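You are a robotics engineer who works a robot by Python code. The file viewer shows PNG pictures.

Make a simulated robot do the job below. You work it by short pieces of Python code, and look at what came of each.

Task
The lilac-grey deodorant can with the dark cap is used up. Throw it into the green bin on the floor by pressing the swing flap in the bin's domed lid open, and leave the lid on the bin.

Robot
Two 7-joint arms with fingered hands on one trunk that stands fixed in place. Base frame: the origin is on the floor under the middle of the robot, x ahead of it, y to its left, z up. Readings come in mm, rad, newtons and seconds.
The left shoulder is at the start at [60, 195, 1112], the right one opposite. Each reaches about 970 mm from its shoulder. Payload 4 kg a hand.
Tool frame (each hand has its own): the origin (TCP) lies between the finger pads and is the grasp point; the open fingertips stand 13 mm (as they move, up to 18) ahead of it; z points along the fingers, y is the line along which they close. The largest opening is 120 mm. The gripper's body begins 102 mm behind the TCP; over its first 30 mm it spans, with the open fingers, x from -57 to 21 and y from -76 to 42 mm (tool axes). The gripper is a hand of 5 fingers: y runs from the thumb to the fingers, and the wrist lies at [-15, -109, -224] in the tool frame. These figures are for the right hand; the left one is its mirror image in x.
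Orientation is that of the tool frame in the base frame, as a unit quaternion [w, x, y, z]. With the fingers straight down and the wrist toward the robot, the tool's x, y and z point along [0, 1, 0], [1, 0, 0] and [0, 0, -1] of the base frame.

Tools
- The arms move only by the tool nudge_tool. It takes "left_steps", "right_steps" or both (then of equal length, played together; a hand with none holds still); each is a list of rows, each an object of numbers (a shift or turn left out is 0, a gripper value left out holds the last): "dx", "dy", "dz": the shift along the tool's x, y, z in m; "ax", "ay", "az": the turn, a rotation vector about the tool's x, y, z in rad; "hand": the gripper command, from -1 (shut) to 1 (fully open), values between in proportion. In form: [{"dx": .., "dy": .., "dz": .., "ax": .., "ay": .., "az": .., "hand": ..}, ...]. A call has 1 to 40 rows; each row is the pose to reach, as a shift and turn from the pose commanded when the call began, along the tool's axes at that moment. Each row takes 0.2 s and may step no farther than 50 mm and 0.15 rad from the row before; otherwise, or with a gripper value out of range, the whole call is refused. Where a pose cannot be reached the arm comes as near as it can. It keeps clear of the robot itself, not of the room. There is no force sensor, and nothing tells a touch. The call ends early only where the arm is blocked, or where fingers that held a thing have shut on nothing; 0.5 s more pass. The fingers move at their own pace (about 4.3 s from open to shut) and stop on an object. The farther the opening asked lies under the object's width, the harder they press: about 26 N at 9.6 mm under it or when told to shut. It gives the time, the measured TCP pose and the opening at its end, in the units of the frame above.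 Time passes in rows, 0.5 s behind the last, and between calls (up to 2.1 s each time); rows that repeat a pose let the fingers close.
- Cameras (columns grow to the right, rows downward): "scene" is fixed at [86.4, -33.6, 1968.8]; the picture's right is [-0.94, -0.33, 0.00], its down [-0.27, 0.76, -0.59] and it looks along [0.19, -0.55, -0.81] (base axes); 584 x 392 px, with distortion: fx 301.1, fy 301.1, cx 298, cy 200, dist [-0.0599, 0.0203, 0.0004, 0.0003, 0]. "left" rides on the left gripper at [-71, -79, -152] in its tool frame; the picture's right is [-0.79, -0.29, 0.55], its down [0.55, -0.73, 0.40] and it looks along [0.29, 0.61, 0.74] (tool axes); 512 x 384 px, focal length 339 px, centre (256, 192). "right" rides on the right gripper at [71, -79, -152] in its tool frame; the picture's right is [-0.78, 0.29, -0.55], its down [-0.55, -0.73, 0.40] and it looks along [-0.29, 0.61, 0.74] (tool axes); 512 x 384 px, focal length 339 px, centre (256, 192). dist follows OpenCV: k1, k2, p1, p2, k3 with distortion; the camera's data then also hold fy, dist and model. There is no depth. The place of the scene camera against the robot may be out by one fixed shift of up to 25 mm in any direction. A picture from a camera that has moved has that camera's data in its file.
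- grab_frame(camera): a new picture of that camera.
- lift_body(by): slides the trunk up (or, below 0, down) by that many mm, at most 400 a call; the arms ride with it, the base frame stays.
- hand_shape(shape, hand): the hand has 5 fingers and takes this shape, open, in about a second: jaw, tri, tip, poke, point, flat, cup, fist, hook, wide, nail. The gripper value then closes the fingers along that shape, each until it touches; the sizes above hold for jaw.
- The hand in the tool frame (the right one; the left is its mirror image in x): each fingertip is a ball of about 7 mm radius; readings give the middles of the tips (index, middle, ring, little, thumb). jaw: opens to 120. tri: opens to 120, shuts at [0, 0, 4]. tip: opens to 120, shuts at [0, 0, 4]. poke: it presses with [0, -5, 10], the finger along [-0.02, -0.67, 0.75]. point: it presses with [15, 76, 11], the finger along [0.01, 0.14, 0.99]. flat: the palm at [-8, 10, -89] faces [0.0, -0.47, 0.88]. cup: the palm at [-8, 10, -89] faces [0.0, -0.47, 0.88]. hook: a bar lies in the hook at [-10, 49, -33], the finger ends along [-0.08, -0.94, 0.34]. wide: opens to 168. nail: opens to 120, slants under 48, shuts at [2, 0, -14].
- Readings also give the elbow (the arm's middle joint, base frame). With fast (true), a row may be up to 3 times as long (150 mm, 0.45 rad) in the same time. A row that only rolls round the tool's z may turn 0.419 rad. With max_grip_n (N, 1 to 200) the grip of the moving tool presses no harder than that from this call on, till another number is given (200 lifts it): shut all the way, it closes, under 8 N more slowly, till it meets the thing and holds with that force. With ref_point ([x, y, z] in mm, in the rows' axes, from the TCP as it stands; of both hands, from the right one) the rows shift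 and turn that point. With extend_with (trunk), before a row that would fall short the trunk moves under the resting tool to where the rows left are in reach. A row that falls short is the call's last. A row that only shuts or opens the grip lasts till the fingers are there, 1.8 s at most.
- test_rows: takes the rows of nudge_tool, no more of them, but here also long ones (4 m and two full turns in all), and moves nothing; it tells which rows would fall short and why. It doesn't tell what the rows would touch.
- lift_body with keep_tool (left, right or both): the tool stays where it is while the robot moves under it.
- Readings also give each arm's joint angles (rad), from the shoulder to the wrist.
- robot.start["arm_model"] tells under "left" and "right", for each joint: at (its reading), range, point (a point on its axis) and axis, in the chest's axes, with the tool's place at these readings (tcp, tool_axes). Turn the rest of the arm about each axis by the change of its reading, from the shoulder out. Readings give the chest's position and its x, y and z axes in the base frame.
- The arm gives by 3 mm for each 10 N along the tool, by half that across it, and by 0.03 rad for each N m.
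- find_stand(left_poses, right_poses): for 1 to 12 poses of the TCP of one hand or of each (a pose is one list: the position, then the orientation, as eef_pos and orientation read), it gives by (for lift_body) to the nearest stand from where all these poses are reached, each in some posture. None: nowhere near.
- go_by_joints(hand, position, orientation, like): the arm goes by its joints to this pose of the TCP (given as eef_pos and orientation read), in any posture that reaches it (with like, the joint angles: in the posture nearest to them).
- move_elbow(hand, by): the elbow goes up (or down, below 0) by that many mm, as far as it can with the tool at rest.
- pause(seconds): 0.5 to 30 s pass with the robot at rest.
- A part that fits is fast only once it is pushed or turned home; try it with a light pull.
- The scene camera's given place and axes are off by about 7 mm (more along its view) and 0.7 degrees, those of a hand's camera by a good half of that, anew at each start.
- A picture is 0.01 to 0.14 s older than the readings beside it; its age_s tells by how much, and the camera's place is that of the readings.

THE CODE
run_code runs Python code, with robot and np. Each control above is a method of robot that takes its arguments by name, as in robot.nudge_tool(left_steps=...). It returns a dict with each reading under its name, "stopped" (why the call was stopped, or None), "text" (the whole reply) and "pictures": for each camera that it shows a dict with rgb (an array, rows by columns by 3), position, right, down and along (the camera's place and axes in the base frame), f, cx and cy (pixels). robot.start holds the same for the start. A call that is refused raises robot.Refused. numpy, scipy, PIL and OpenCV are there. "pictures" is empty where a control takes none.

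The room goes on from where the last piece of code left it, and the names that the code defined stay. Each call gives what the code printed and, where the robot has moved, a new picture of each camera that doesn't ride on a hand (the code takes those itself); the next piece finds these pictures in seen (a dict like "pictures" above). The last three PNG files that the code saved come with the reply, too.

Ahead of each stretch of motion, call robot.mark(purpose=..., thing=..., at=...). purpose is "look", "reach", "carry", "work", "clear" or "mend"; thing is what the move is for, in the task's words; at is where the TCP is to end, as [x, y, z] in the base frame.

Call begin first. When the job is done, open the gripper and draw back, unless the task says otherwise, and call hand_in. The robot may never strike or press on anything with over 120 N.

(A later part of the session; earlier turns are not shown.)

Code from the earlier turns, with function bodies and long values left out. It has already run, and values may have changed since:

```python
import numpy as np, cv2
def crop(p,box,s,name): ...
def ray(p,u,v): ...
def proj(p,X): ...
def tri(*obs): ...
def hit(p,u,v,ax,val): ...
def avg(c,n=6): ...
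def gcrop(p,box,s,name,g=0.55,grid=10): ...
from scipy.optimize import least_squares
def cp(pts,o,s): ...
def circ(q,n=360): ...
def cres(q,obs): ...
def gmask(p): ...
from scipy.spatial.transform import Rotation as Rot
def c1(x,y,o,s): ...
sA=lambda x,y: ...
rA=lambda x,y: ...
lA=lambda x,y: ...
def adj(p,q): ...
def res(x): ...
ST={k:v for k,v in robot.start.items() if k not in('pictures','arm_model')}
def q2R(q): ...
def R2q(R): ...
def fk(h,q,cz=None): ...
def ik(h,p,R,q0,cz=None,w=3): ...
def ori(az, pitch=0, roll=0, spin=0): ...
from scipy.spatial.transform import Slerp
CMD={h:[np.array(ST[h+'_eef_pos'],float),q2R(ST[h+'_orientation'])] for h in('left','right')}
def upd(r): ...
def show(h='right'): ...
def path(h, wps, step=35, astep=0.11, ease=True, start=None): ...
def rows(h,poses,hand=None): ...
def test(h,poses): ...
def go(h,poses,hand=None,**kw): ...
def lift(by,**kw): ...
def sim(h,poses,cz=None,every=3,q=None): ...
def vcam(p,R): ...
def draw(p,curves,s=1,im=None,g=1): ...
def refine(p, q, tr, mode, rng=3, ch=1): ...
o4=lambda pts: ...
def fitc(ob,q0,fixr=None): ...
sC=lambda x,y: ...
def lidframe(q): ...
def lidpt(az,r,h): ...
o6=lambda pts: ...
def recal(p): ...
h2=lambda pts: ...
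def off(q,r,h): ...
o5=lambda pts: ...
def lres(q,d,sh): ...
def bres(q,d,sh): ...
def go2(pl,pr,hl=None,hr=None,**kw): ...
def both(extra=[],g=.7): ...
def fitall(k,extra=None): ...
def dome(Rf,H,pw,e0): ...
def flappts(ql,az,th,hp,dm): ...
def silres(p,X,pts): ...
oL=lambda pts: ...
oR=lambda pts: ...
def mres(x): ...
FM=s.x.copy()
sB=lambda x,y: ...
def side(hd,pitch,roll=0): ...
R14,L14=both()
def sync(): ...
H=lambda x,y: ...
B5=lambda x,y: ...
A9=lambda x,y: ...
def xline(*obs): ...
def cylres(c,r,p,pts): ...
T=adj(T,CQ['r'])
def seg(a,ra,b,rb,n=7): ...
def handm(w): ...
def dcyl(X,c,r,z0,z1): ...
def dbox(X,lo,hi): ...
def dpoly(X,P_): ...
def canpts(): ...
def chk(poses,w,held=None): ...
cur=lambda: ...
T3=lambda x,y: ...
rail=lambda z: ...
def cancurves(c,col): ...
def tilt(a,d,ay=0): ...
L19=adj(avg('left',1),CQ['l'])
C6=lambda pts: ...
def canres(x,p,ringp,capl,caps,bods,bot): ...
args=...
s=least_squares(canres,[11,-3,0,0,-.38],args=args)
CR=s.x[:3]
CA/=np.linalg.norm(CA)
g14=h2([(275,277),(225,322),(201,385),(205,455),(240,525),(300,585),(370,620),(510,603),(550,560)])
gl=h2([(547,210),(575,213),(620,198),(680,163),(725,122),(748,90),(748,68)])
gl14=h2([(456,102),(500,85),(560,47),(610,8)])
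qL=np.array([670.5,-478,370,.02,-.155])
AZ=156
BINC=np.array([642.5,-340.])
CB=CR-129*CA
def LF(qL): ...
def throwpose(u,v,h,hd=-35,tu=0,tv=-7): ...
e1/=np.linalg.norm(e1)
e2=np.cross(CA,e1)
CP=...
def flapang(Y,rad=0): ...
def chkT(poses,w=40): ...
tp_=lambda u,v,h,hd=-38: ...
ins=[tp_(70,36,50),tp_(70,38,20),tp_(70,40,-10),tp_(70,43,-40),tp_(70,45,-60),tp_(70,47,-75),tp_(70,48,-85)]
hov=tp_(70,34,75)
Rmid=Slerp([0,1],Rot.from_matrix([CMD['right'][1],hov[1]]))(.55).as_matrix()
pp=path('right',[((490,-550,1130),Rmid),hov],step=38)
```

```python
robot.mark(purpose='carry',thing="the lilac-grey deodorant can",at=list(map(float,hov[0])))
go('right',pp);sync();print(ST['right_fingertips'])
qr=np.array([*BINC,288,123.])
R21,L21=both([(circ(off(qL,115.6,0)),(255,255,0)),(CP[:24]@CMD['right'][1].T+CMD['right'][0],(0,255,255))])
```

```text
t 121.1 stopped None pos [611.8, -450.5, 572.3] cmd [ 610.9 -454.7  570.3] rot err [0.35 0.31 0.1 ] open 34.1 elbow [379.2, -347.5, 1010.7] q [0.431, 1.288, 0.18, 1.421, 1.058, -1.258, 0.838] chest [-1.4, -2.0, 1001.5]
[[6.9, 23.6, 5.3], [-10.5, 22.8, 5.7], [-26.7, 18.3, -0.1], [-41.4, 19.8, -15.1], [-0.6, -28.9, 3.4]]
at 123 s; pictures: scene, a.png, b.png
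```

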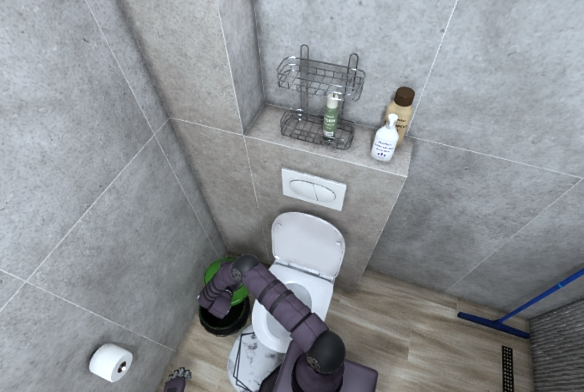

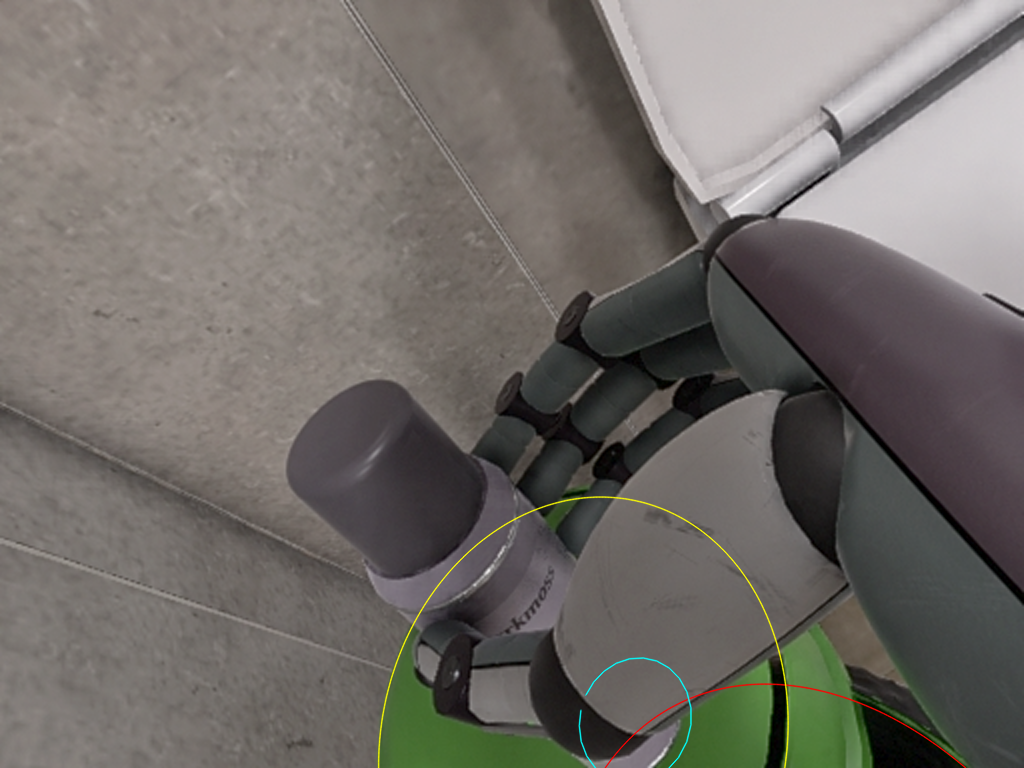

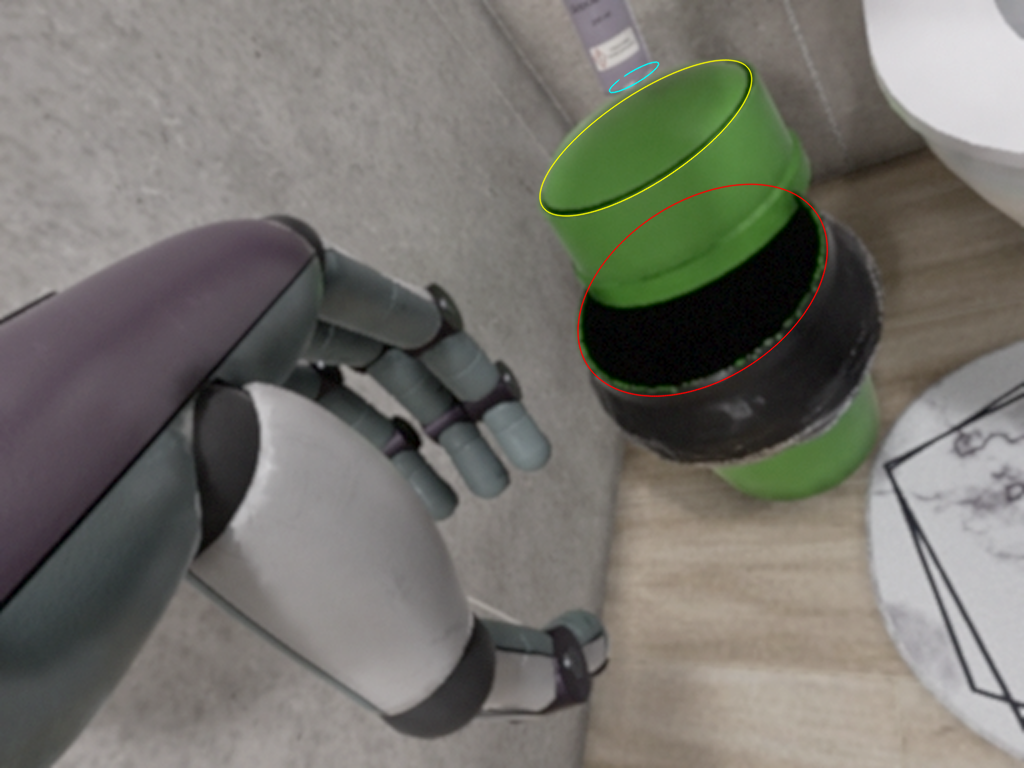

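```python
ob=[(R21,h2([(775,665),(779,715),(777,760),(575,493)])),(L21,h2([(546,208),(575,211),(620,196),(680,161),(725,121),(749,88),(748,66)]))]
s=least_squares(lambda x:np.r_[cres(np.r_[x[:3],115.6,x[3:]],ob),(x[2]-370)/3,(x[3]-.02)/.015,(x[4]+.158)/.015],qL,x_scale=[5,5,5,.03,.03]);print(s.x,s.fun.round(1));qL=s.x
ob=[(R21,h2([(870,700),(920,728),(960,762)])),(L21,h2([(582,335),(600,372),(650,389),(740,365),(800,310),(824,250),(810,205)]))]
s=least_squares(lambda x:cres(np.r_[x,288,123],ob),BINC);print(s.x,s.fun.round(1));BINC=s.x
s=least_squares(canres,[13,-1,5,0,-.43],args=(T,h2([(395,607),(420,610),(450,598),(485,572),(505,540),(516,505)]),h2([(385,577),(412,574),(445,553),(472,518),(483,482)]),h2([(425,412),(462,450),(315,518),(355,555)]),h2([(530,503),(555,535),(570,553)]),h2([(677,727),(670,750),(658,765)])));print(s.x,np.std(s.fun))
CR=s.x[:3];CA=np.array([1,*s.x[3:]]);CA/=np.linalg.norm(CA);CB=CR-129*CA
e1=np.cross(CA,[0,1,0]);e1/=np.linalg.norm(e1);e2=np.cross(CA,e1)
CP=np.array([CB+h*CA+(22.3 if h<132 else 18.5)*(np.cos(t)*e1+np.sin(t)*e2) for h in range(0,174,6) for t in np.linspace(0,2*np.pi,24,endpoint=False)])
ins=[tp_(68,36,45),tp_(71,40,0),tp_(72,43,-40),tp_(72,45,-62)]
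chkT(ins)
ok=np.linalg.norm(qL[:2]-[671,-481])<10 and -.56<s.x[4]<-.38 and abs(s.x[3])<.08
if ok:
    robot.mark(purpose='work',thing="the swing flap",at=list(map(float,ins[-1][0])))
    go('right',path('right',ins,step=12));print(ST['right_fingertips'])
    qr=np.array([*BINC,288,123.])
    R22,L22=both([(CP[:24]@CMD['right'][1].T+CMD['right'][0],(0,255,255))])
```

```text
[ 671.008 -482.009  371.136    0.023   -0.163] [-0.3 -0.2  0.5  0.2  0.4  0.3 -0.3 -0.2 -0.2  0.8 -0.   0.4  0.2 -0.3]
[ 643.006 -346.817] [ 0.   0.3 -0.5 -1.7 -0.3 -0.1  0.7 -0.3 -0.7 -1.1]
[14.242 -2.543  2.873 -0.02  -0.48 ] 0.5282560165012069
[ 614. -456.  541.] hand-wall 119.0 can-wall 48.0 flap by can 0 by hand 0 bottom r in bin 106.0 top r 145.0 toilet 100.0 wrist [ 513. -272.  675.]
[ 612. -444.  497.] hand-wall 74.0 can-wall 14.0 flap by can 35 by hand 0 bottom r in bin 95.0 top r 134.0 toilet 69.0 wrist [ 511. -260.  632.]
[ 611. -434.  458.] hand-wall 34.0 can-wall 14.0 flap by can 48 by hand 0 bottom r in bin 86.0 top r 125.0 toilet 45.0 wrist [ 510. -250.  593.]
[ 612. -429.  437.] hand-wall 12.0 can-wall 14.0 flap by can 50 by hand 0 bottom r in bin 81.0 top r 119.0 toilet 38.0 wrist [ 511. -245.  571.]
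t 126.4 stopped None pos [610.7, -431.2, 436.7] cmd [ 611.6 -429.   436.6] rot err [-0.27 -0.54  0.04] open 34.1 elbow [373.1, -312.8, 887.2] q [0.457, 1.648, 0.164, 1.033, 1.0, -1.164, 0.819] chest [-1.4, -1.9, 1001.5]
[[6.9, 23.6, 5.3], [-11.4, 22.7, 3.8], [-28.0, 18.1, -0.2], [-41.4, 19.8, -15.1], [0.1, -28.4, 3.5]]
at 128 s; pictures: scene, a.png, b.png
```

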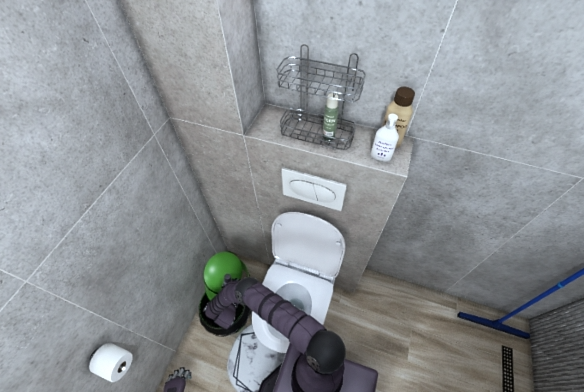

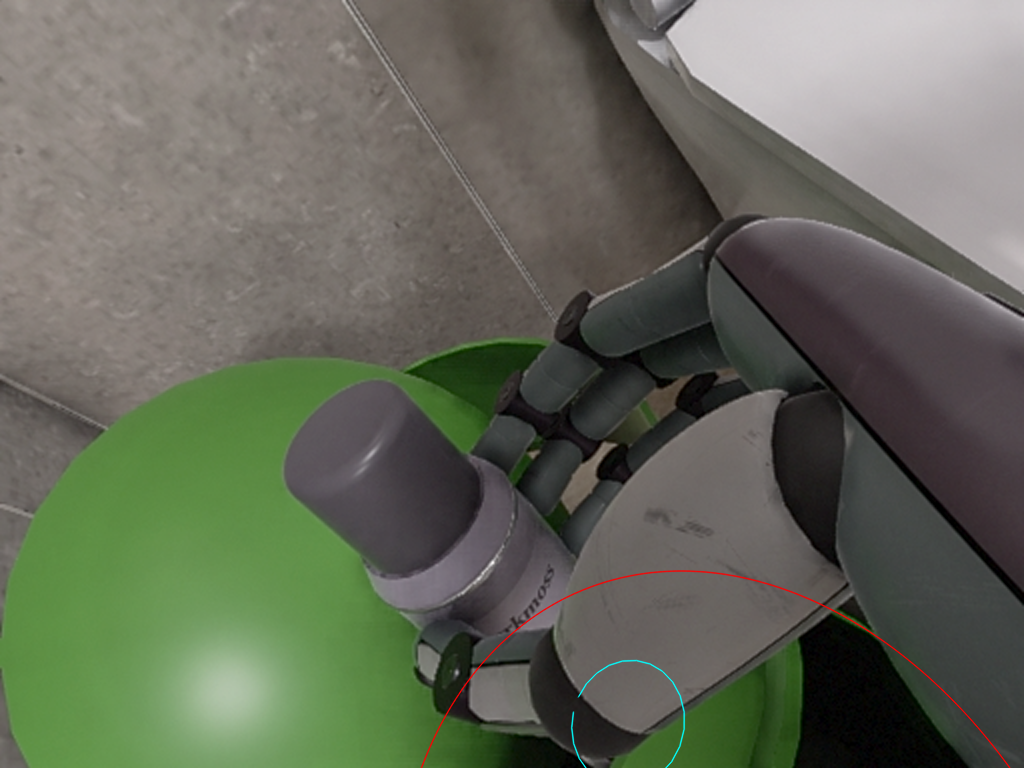

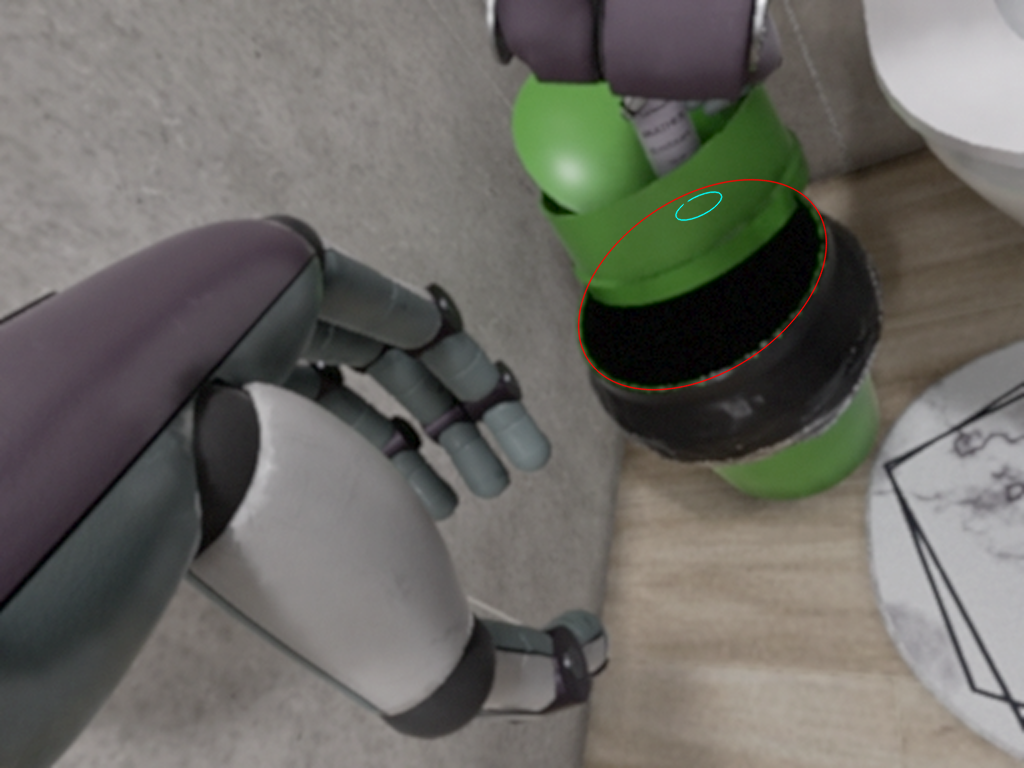

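```python
robot.mark(purpose='clear',thing="the lilac-grey deodorant can",at=[540,-400,660])
go('right',[tuple(CMD['right'])],hand=.35)
R23,L23=both(g=.5)
```

```text
t 129.6 stopped None pos [610.6, -432.3, 435.4] cmd [ 611.6 -429.   436.6] rot err [-0.27 -0.54  0.04] open 82.6 elbow [376.7, -314.1, 888.5] q [0.459, 1.651, 0.164, 1.028, 1.0, -1.162, 0.817] chest [-1.4, -1.9, 1001.5]
at 130 s; pictures: scene, a.png, b.png
```

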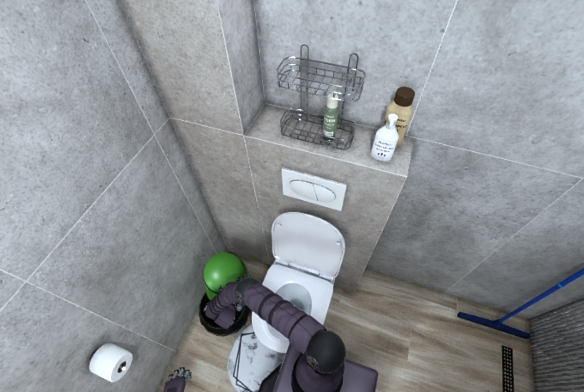

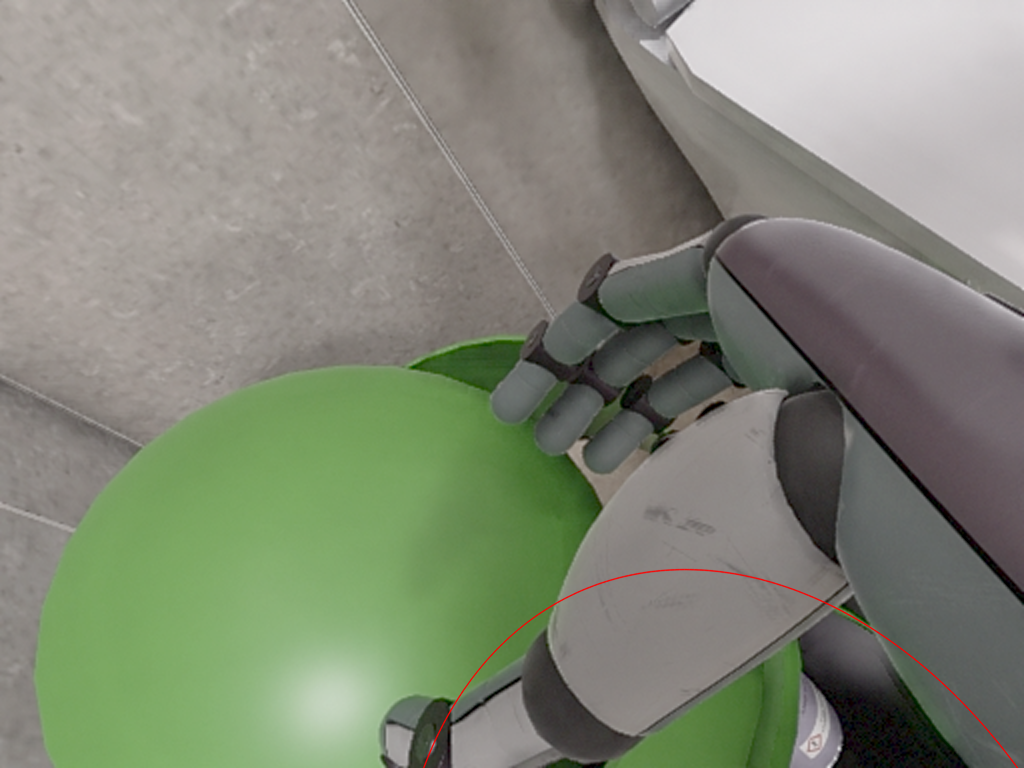

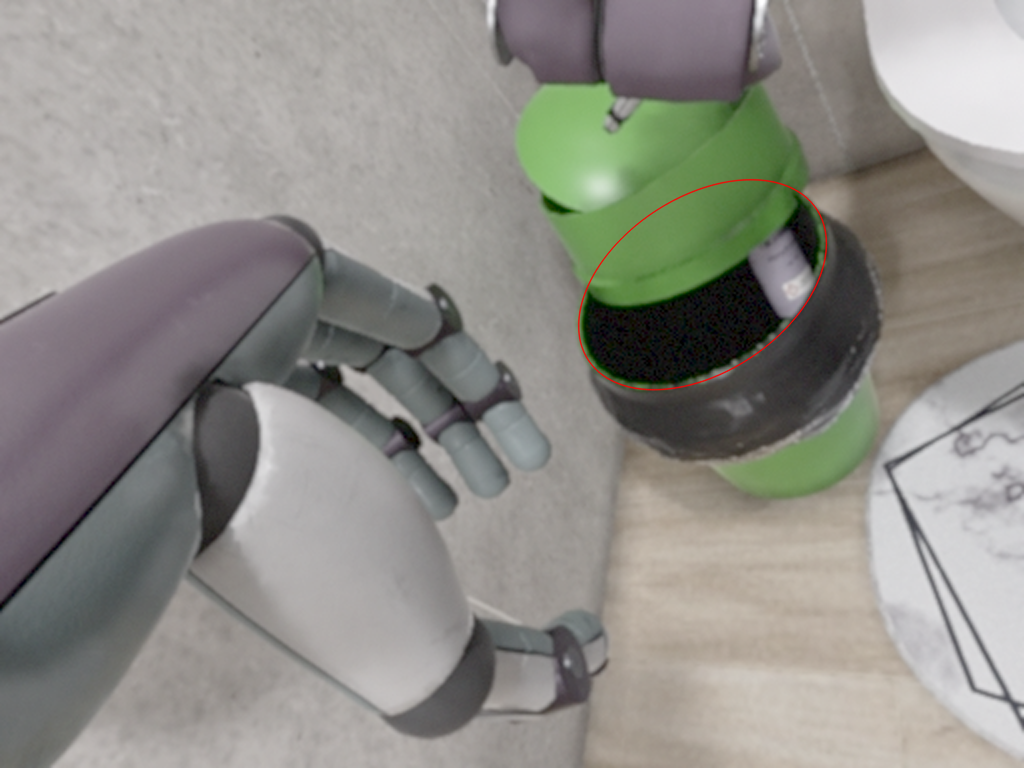

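```python
R24,L24=both(g=.5)
gcrop(L24,(250,20,450,210),6,'c.png',g=.5,grid=20)
print(tri((R23,*H(813,745)),(L23,*H(790,291))))
```

```text
(array([ 575. , -375.9,  204. ]), [1.4, 1.4])
at 130 s; pictures: a.png, b.png, c.png
```

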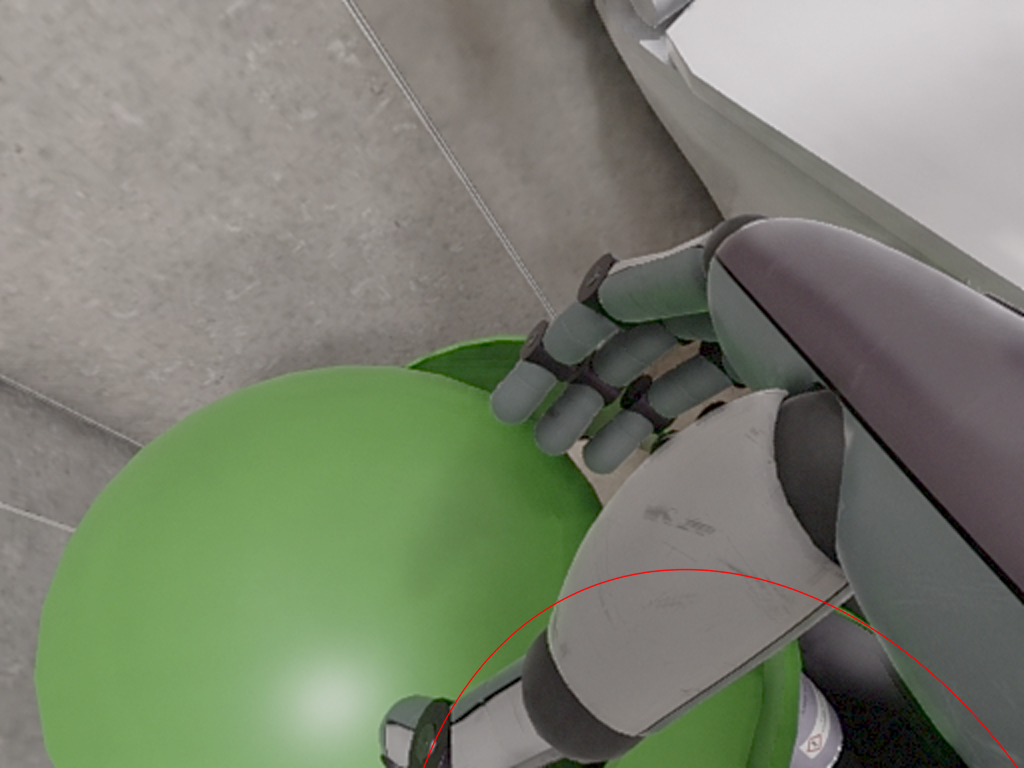

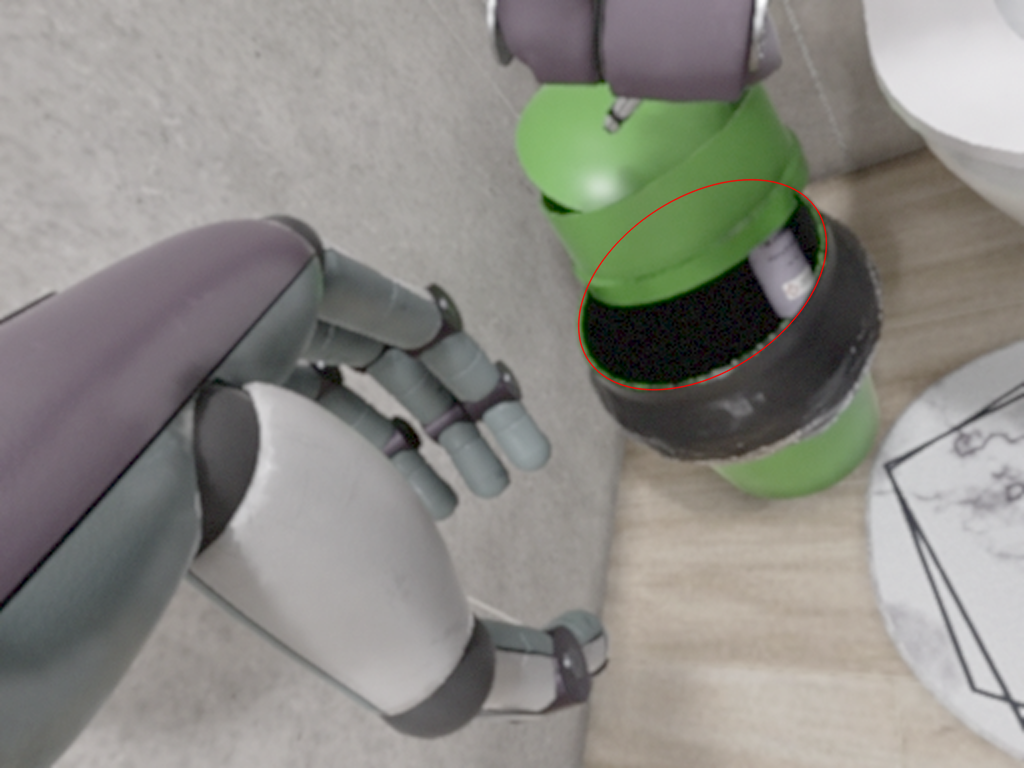

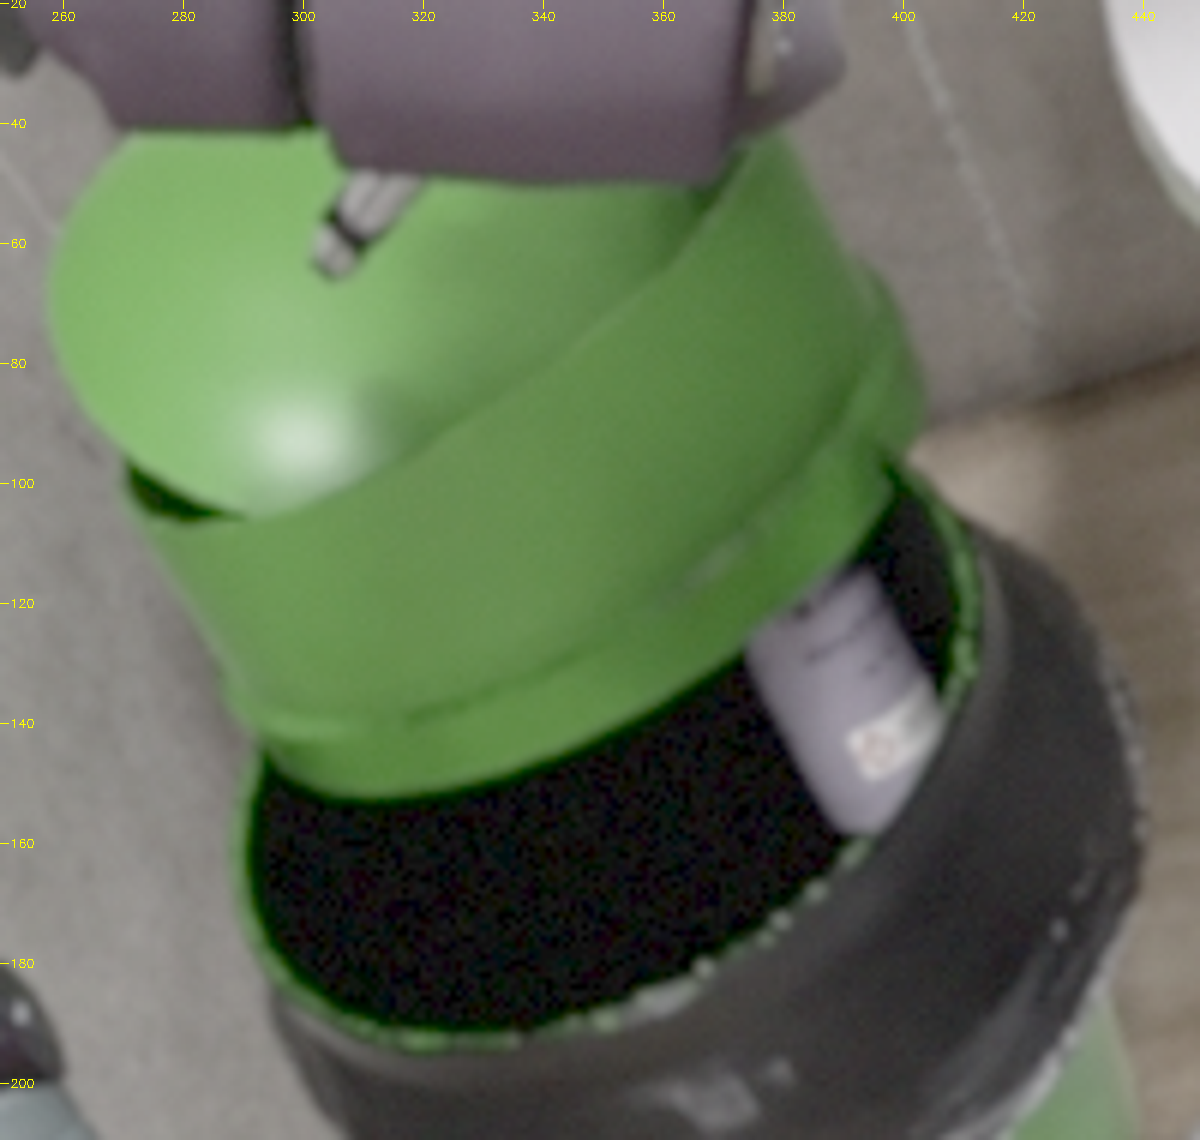

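```python
sync()
dm=dome(*FM[1:5])
fR=h2([(140,447),(70,535),(37,660),(50,745),(240,388),(340,366),(430,372),(590,485)]);fL=cp([(125,138),(65,220),(50,310),(85,415),(160,480),(230,515)],(250,20),6)
wL=cp([(200,522),(320,505),(440,435),(560,350),(660,272),(725,190)],(250,20),6)
def f(x):
    q=np.r_[x[:3],qL[3:]];X=flappts(q,x[3],x[4],26.5,dm)
    return np.r_[silres(R24,X,fR)/2,silres(L24,X,fL),cres(off(q,119,0),[(L24,wL),(R24,h2([(420,362),(460,343),(510,338),(615,763)]))])/2,(x[:3]-qL[:3])/3]
s=least_squares(f,np.r_[qL[:3],156,36],x_scale=3.);print(s.x,np.std(s.fun))
qL[:3]=s.x[:3];AZ=s.x[3]
c,RLf=LF(qL);Rnow=CMD['right'][1];print('tool in lid',RLf.T@Rnow,RLf.T@(CMD['right'][0]-c))
def ev(p,Rt,w):
    Hm=handm(w);X=((Hm[:,:3]@Rt.T+p)-c)@RLf
    dw=np.hypot(np.hypot(X[:,0],X[:,1])-120+np.minimum(X[:,2],0)*.05,np.maximum(X[:,2],0))-2-Hm[:,3]
    return dw.min(),X,Hm[:,3]
rr_=np.linspace(0,113,114);zz_=2+46*(1-(rr_/113)**2)
def fgap(X,rad,th):
    Z=(X-[0,0,26.5])@Rot.from_euler('y',th,degrees=True).as_matrix()+[0,0,26.5];r=np.hypot(Z[:,0],Z[:,1])
    d=np.hypot(r[:,None]-rr_,Z[:,2:3]-zz_).min(1);ins_=(r<113)&(Z[:,2]<2+46*(1-(r/113)**2));g=np.where(ins_,-d,d)-rad;return g.min(),g.argmin()
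for rot in (20,30,40,50,60):
  for yaw in (0,25):
    Rt=RLf@Rot.from_euler('z',yaw,degrees=True).as_matrix()@RLf.T@Rnow@Rot.from_euler('y',-rot,degrees=True).as_matrix()
    for tipp in ([53,10,-20],[55,10,-30]):
        p=c+RLf@np.array(tipp)-Rt@np.array([6,27,5]);dw,X,rad=ev(p,Rt,40)
        print(rot,yaw,tipp,'wall',round(dw),'gap@',[(th,round(fgap(X,rad,th)[0]),int(fgap(X,rad,th)[1])) for th in (36,45,50,55)],'cap',round((dcyl(X,(90,-33),18.5,-80,-33)-rad).min()),Rt[:,2].round(2))
```

```text
[ 672.137 -485.997  366.723  154.644   35.388] 0.8464723944036376
tool in lid [[-0.413  0.209 -0.887]
 [ 0.2    0.97   0.135]
 [ 0.889 -0.121 -0.442]] [ 84.287 -30.791  57.744]
20 0 [53, 10, -20] wall -13 gap@ [(36, -16, 0), (45, -6, 0), (50, -1, 100), (55, 3, 100)] cap 7 [ 0.58 -0.23 -0.78]
20 0 [55, 10, -30] wall -11 gap@ [(36, -18, 0), (45, -7, 100), (50, -2, 100), (55, 3, 100)] cap 7 [ 0.58 -0.23 -0.78]
20 25 [53, 10, -20] wall -11 gap@ [(36, -16, 0), (45, -6, 0), (50, -1, 0), (55, 4, 0)] cap 9 [ 0.67  0.05 -0.74]
20 25 [55, 10, -30] wall -12 gap@ [(36, -19, 0), (45, -7, 0), (50, -2, 0), (55, 4, 0)] cap -2 [ 0.67  0.05 -0.74]
30 0 [53, 10, -20] wall -10 gap@ [(36, -16, 0), (45, -6, 0), (50, -1, 0), (55, 4, 0)] cap 8 [ 0.48 -0.12 -0.87]
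30 0 [55, 10, -30] wall -12 gap@ [(36, -18, 0), (45, -7, 0), (50, -1, 0), (55, 4, 100)] cap 9 [ 0.48 -0.12 -0.87]
30 25 [53, 10, -20] wall -11 gap@ [(36, -16, 0), (45, -6, 0), (50, -1, 0), (55, 4, 0)] cap 9 [ 0.54  0.11 -0.83]
30 25 [55, 10, -30] wall -12 gap@ [(36, -19, 0), (45, -7, 0), (50, -2, 0), (55, 4, 0)] cap -1 [ 0.54  0.11 -0.83]
40 0 [53, 10, -20] wall -12 gap@ [(36, -16, 0), (45, -6, 0), (50, -1, 0), (55, 4, 0)] cap 11 [ 0.36 -0.01 -0.93]
40 0 [55, 10, -30] wall -10 gap@ [(36, -18, 0), (45, -7, 0), (50, -1, 0), (55, 4, 0)] cap 10 [ 0.36 -0.01 -0.93]
40 25 [53, 10, -20] wall -10 gap@ [(36, -16, 0), (45, -6, 0), (50, -1, 0), (55, 4, 0)] cap 10 [ 0.39  0.17 -0.9 ]
40 25 [55, 10, -30] wall -12 gap@ [(36, -19, 0), (45, -7, 0), (50, -2, 0), (55, 4, 0)] cap 0 [ 0.39  0.17 -0.9 ]
50 0 [53, 10, -20] wall -3 gap@ [(36, -16, 0), (45, -6, 0), (50, -1, 0), (55, 4, 0)] cap 13 [ 0.24  0.11 -0.97]
50 0 [55, 10, -30] wall -10 gap@ [(36, -18, 0), (45, -7, 0), (50, -1, 0), (55, 4, 0)] cap 10 [ 0.24  0.11 -0.97]
50 25 [53, 10, -20] wall -2 gap@ [(36, -16, 0), (45, -6, 0), (50, -1, 0), (55, 4, 0)] cap 11 [ 0.23  0.22 -0.95]
50 25 [55, 10, -30] wall -9 gap@ [(36, -19, 0), (45, -7, 0), (50, -2, 0), (55, 4, 0)] cap 1 [ 0.23  0.22 -0.95]
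60 0 [53, 10, -20] wall 6 gap@ [(36, -16, 0), (45, -6, 0), (50, -1, 0), (55, 4, 0)] cap 17 [ 0.1   0.22 -0.97]
60 0 [55, 10, -30] wall -1 gap@ [(36, -18, 0), (45, -7, 0), (50, -1, 0), (55, 4, 0)] cap 12 [ 0.1   0.22 -0.97]
60 25 [53, 10, -20] wall 6 gap@ [(36, -16, 0), (45, -6, 0), (50, -1, 0), (55, 3, 2)] cap 12 [ 0.06  0.26 -0.96]
60 25 [55, 10, -30] wall 1 gap@ [(36, -19, 0), (45, -7, 1), (50, -2, 2), (55, 3, 3)] cap 2 [ 0.06  0.26 -0.96]
at 130 s; pictures: none, as the robot has not moved
```

```python
from scipy.optimize import minimize
SH=np.array([57,-199,1001.])
def cost(x,w,verbose=False):
    Rt=Rnow@Rot.from_rotvec(x[3:]/100).as_matrix();p=c+RLf@x[:3];dw,X,rad=ev(p,Rt,w)
    low=X[:,2]<-8
    Z=(X-[0,0,26.5])@Rot.from_euler('y',51,degrees=True).as_matrix()+[0,0,26.5];r=np.hypot(Z[:,0],Z[:,1])
    d=np.hypot(r[:,None]-rr_,Z[:,2:3]-zz_).min(1);g=np.where((r<113)&(Z[:,2]<2+46*(1-(r/113)**2)),-d,d)-rad
    k=KT;hi=g[Z[:,0]<42].min()
    reach=np.linalg.norm(p+Rt@[-15,-109,-224]-SH);cap=(dcyl(X,(90,-33),18.5,-80,-30)-rad).min()
    if verbose: print(w,KT,x.round(),'rot',np.degrees(np.linalg.norm(x[3:]/100)).round(),'wall',dw.round(),'tip gap',g[k].round(1),'lever',Z[k,0].round(),'min',g.min().round(1),'hi',hi.round(),'reach',reach.round(),'cap',cap.round(),X[k].round())
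    m=lambda v:max(v,0)**2
    return m(9-dw)+2*g[k]**2+2*m(-g.min())+m(5-hi)+m(55-Z[k,0])*.5+m(reach-695)*.2+m(6-cap)+np.linalg.norm(x[3:])*.1
SOL={}
for w in (0,40,82):
  for KT in (0,50,75,100):
    best=None
    for rv in ([0,-30,0],[0,-80,-40],[-20,-50,-80],[0,-30,40]):
        Rt=Rnow@Rot.from_rotvec(np.array(rv)/100).as_matrix();x0=np.r_[np.array([52,0,-15])-RLf.T@Rt@handm(w)[KT,:3],rv]
        s=minimize(cost,x0,args=(w,),method='Nelder-Mead',options=dict(maxfev=450,initial_simplex=np.vstack([x0,x0+np.diag([8,15,8,15,15,15])])))
        if best is None or s.fun<best.fun: best=s
    SOL[w,KT]=best.x;print(round(best.fun,1),end=' ');cost(best.x,w,True)
```

```text
8.8 0 0 [ 56. -32.  -4.  29. -70. -43.] rot 50.0 wall 9.0 tip gap 0.0 lever 55.0 min 0.0 hi 7.0 reach 658.0 cap 7.0 [ 47. -27.  -6.]
13.7 0 50 [  54.  -46.   11.   77.   10. -105.] rot 75.0 wall 9.0 tip gap 0.3 lever 55.0 min 0.3 hi 4.0 reach 684.0 cap 24.0 [ 48. -24.  -5.]
29.9 0 75 [  67.  -53.   -4.  103.   -0. -173.] rot 115.0 wall 8.0 tip gap 1.2 lever 53.0 min 1.2 hi 3.0 reach 696.0 cap 13.0 [ 49. -12.  -2.]
13.6 0 100 [ 51.  14.   3. -11. -60. -46.] rot 44.0 wall 8.0 tip gap 0.9 lever 53.0 min -1.0 hi 6.0 reach 696.0 cap 37.0 [50.  7. -2.]
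Traceback (most recent call last):
  File "code56", line 20, in <module>
    s=minimize(cost,x0,args=(w,),method='Nelder-Mead',options=dict(maxfev=450,initial_simplex=np.vstack([x0,x0+np.diag([8,15,8,15,15,15])])))
  File "code56", line 9, in cost
    k=KT;hi=g[Z[:,0]<42].min()
            ~~~~~~~~~~~~~~~~^^
ValueError: zero-size array to reduction operation minimum which has no identity
at 130 s; pictures: none, as the robot has not moved
```

```python
x=SOL[0,0];Rp=Rnow@Rot.from_rotvec(x[3:]/100*1.08).as_matrix()
Rm=Rnow@Rot.from_rotvec(x[3:]/100*.9).as_matrix()
pf=c+RLf@np.array([58,-30,-6.])
pp=path('right',[(c+RLf@np.array([72,-30,42.]),Rm),(pf,Rp)],step=8,astep=.1)
for i,(p,Rt) in enumerate(pp):
    w=max(82-5.5*i,10);dw,X,rad=ev(p,Rt,w)
    print(i,p.round(),w,'wall',round(dw),[(th,round(fgap(X,rad,th)[0])) for th in (35,45,50,54)],'cap',round((dcyl(X,(90,-33),18.5,-80,-30)-rad).min()))
sim('right',pp,every=5);
```

```text
0 [ 611. -433.  435.] 82.0 wall 13 [(35, 49), (45, 56), (50, 58), (54, 60)] cap 55
1 [ 612. -433.  435.] 76.5 wall 16 [(35, 47), (45, 54), (50, 56), (54, 58)] cap 57
2 [ 613. -434.  434.] 71.0 wall 18 [(35, 45), (45, 51), (50, 53), (54, 54)] cap 59
3 [ 614. -434.  433.] 65.5 wall 21 [(35, 43), (45, 47), (50, 49), (54, 50)] cap 59
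4 [ 615. -435.  431.] 60.0 wall 22 [(35, 39), (45, 43), (50, 44), (54, 45)] cap 59
5 [ 616. -435.  428.] 54.5 wall 24 [(35, 35), (45, 39), (50, 40), (54, 41)] cap 58
6 [ 618. -435.  426.] 49.0 wall 25 [(35, 30), (45, 34), (50, 36), (54, 37)] cap 57
7 [ 619. -436.  423.] 43.5 wall 26 [(35, 26), (45, 30), (50, 32), (54, 33)] cap 55
8 [ 620. -436.  420.] 38.0 wall 27 [(35, 22), (45, 26), (50, 28), (54, 29)] cap 54
9 [ 622. -436.  416.] 32.5 wall 26 [(35, 19), (45, 23), (50, 25), (54, 26)] cap 51
10 [ 623. -436.  411.] 27.0 wall 22 [(35, 14), (45, 19), (50, 21), (54, 23)] cap 46
11 [ 625. -435.  405.] 21.5 wall 18 [(35, 9), (45, 15), (50, 17), (54, 19)] cap 40
12 [ 627. -435.  397.] 16.0 wall 14 [(35, 4), (45, 10), (50, 13), (54, 15)] cap 33
13 [ 629. -435.  389.] 10.5 wall 11 [(35, -2), (45, 5), (50, 8), (54, 11)] cap 25
14 [ 631. -434.  380.] 10 wall 11 [(35, -9), (45, -1), (50, 3), (54, 6)] cap 16
15 [ 632. -434.  373.] 10 wall 10 [(35, -14), (45, -5), (50, -1), (54, 2)] cap 11
16 [ 633. -434.  370.] 10 wall 10 [(35, -16), (45, -7), (50, -3), (54, 0)] cap 8
0 tcp [ 611. -433.  435.] err 0.0 elbow [ 373. -317.  894.] wrist [ 507. -252.  571.] q [ 0.46  1.63  0.16  1.05  1.   -1.14  0.79]
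5 tcp [ 616. -435.  428.] err 0.0 elbow [ 368. -353.  934.] wrist [ 509. -304.  611.] q [ 0.51  1.49  0.14  1.15  1.05 -0.88  0.35]
10 tcp [ 623. -436.  411.] err 0.0 elbow [ 355. -376.  931.] wrist [ 535. -346.  626.] q [ 0.59  1.48  0.18  1.02  1.27 -0.7  -0.27]
15 tcp [ 632. -434.  373.] err 0.0 elbow [ 345. -368.  884.] wrist [ 552. -357.  597.] q [ 0.63  1.61  0.24  0.79  1.4  -0.66 -0.61]
16 tcp [ 633. -434.  370.] err 0.0 elbow [ 344. -366.  880.] wrist [ 554. -358.  594.] q [ 0.64  1.63  0.24  0.77  1.41 -0.65 -0.64]
at 130 s; pictures: none, as the robot has not moved
```

```python
pf=c+RLf@np.array([59.5,-30,-4.5])
robot.mark(purpose='mend',thing="the swing flap",at=list(map(float,pf)))
pp=path('right',[(c+RLf@np.array([72,-30,42.]),Rm),(pf,Rp)],step=8,astep=.1)
go('right',pp,hand=-.8)
R25,L25=both(g=.5)
```

```text
t 133.6 stopped None pos [631.9, -433.0, 371.4] cmd [ 631.2 -433.4  371.7] rot err [ 0.16  0.21 -0.06] open 13.1 elbow [348.0, -364.0, 879.7] q [0.635, 1.618, 0.23, 0.778, 1.417, -0.656, -0.634] chest [-1.5, -2.1, 1001.5]
at 135 s; pictures: scene, a.png, b.png
```

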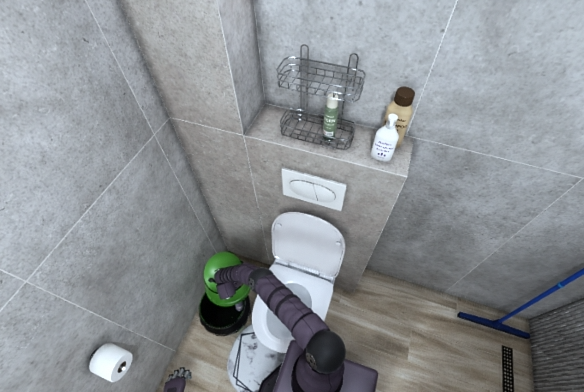

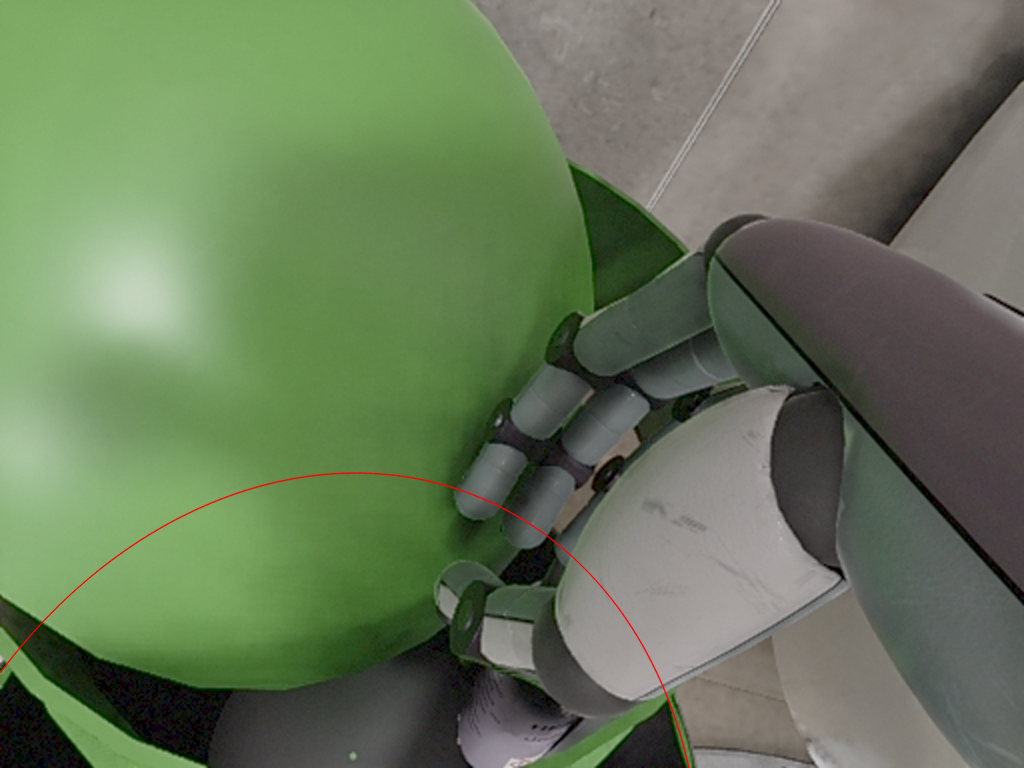

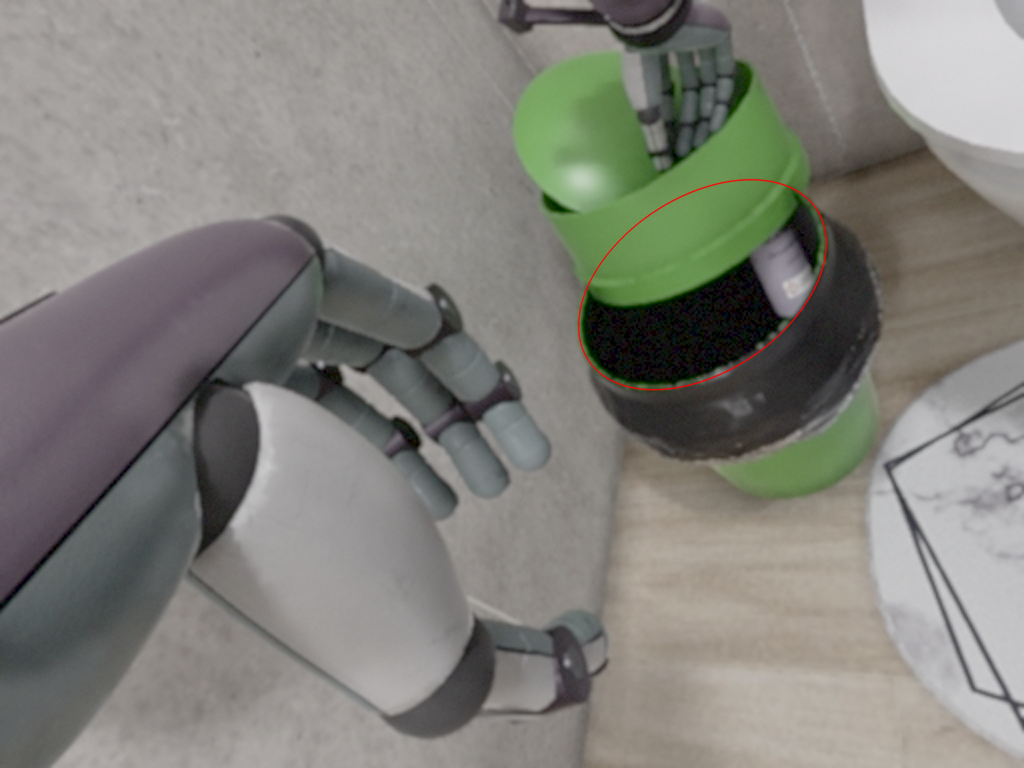

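```python
gcrop(R25,(200,240,360,384),8,'a.png',g=.4,grid=10)
gcrop(L25,(350,85,430,175),12,'b.png',g=.5,grid=10)
gcrop(R24,(380,300,480,384),10,'c.png',g=.5,grid=10);
```

```text
at 135 s; pictures: a.png, b.png, c.png
```

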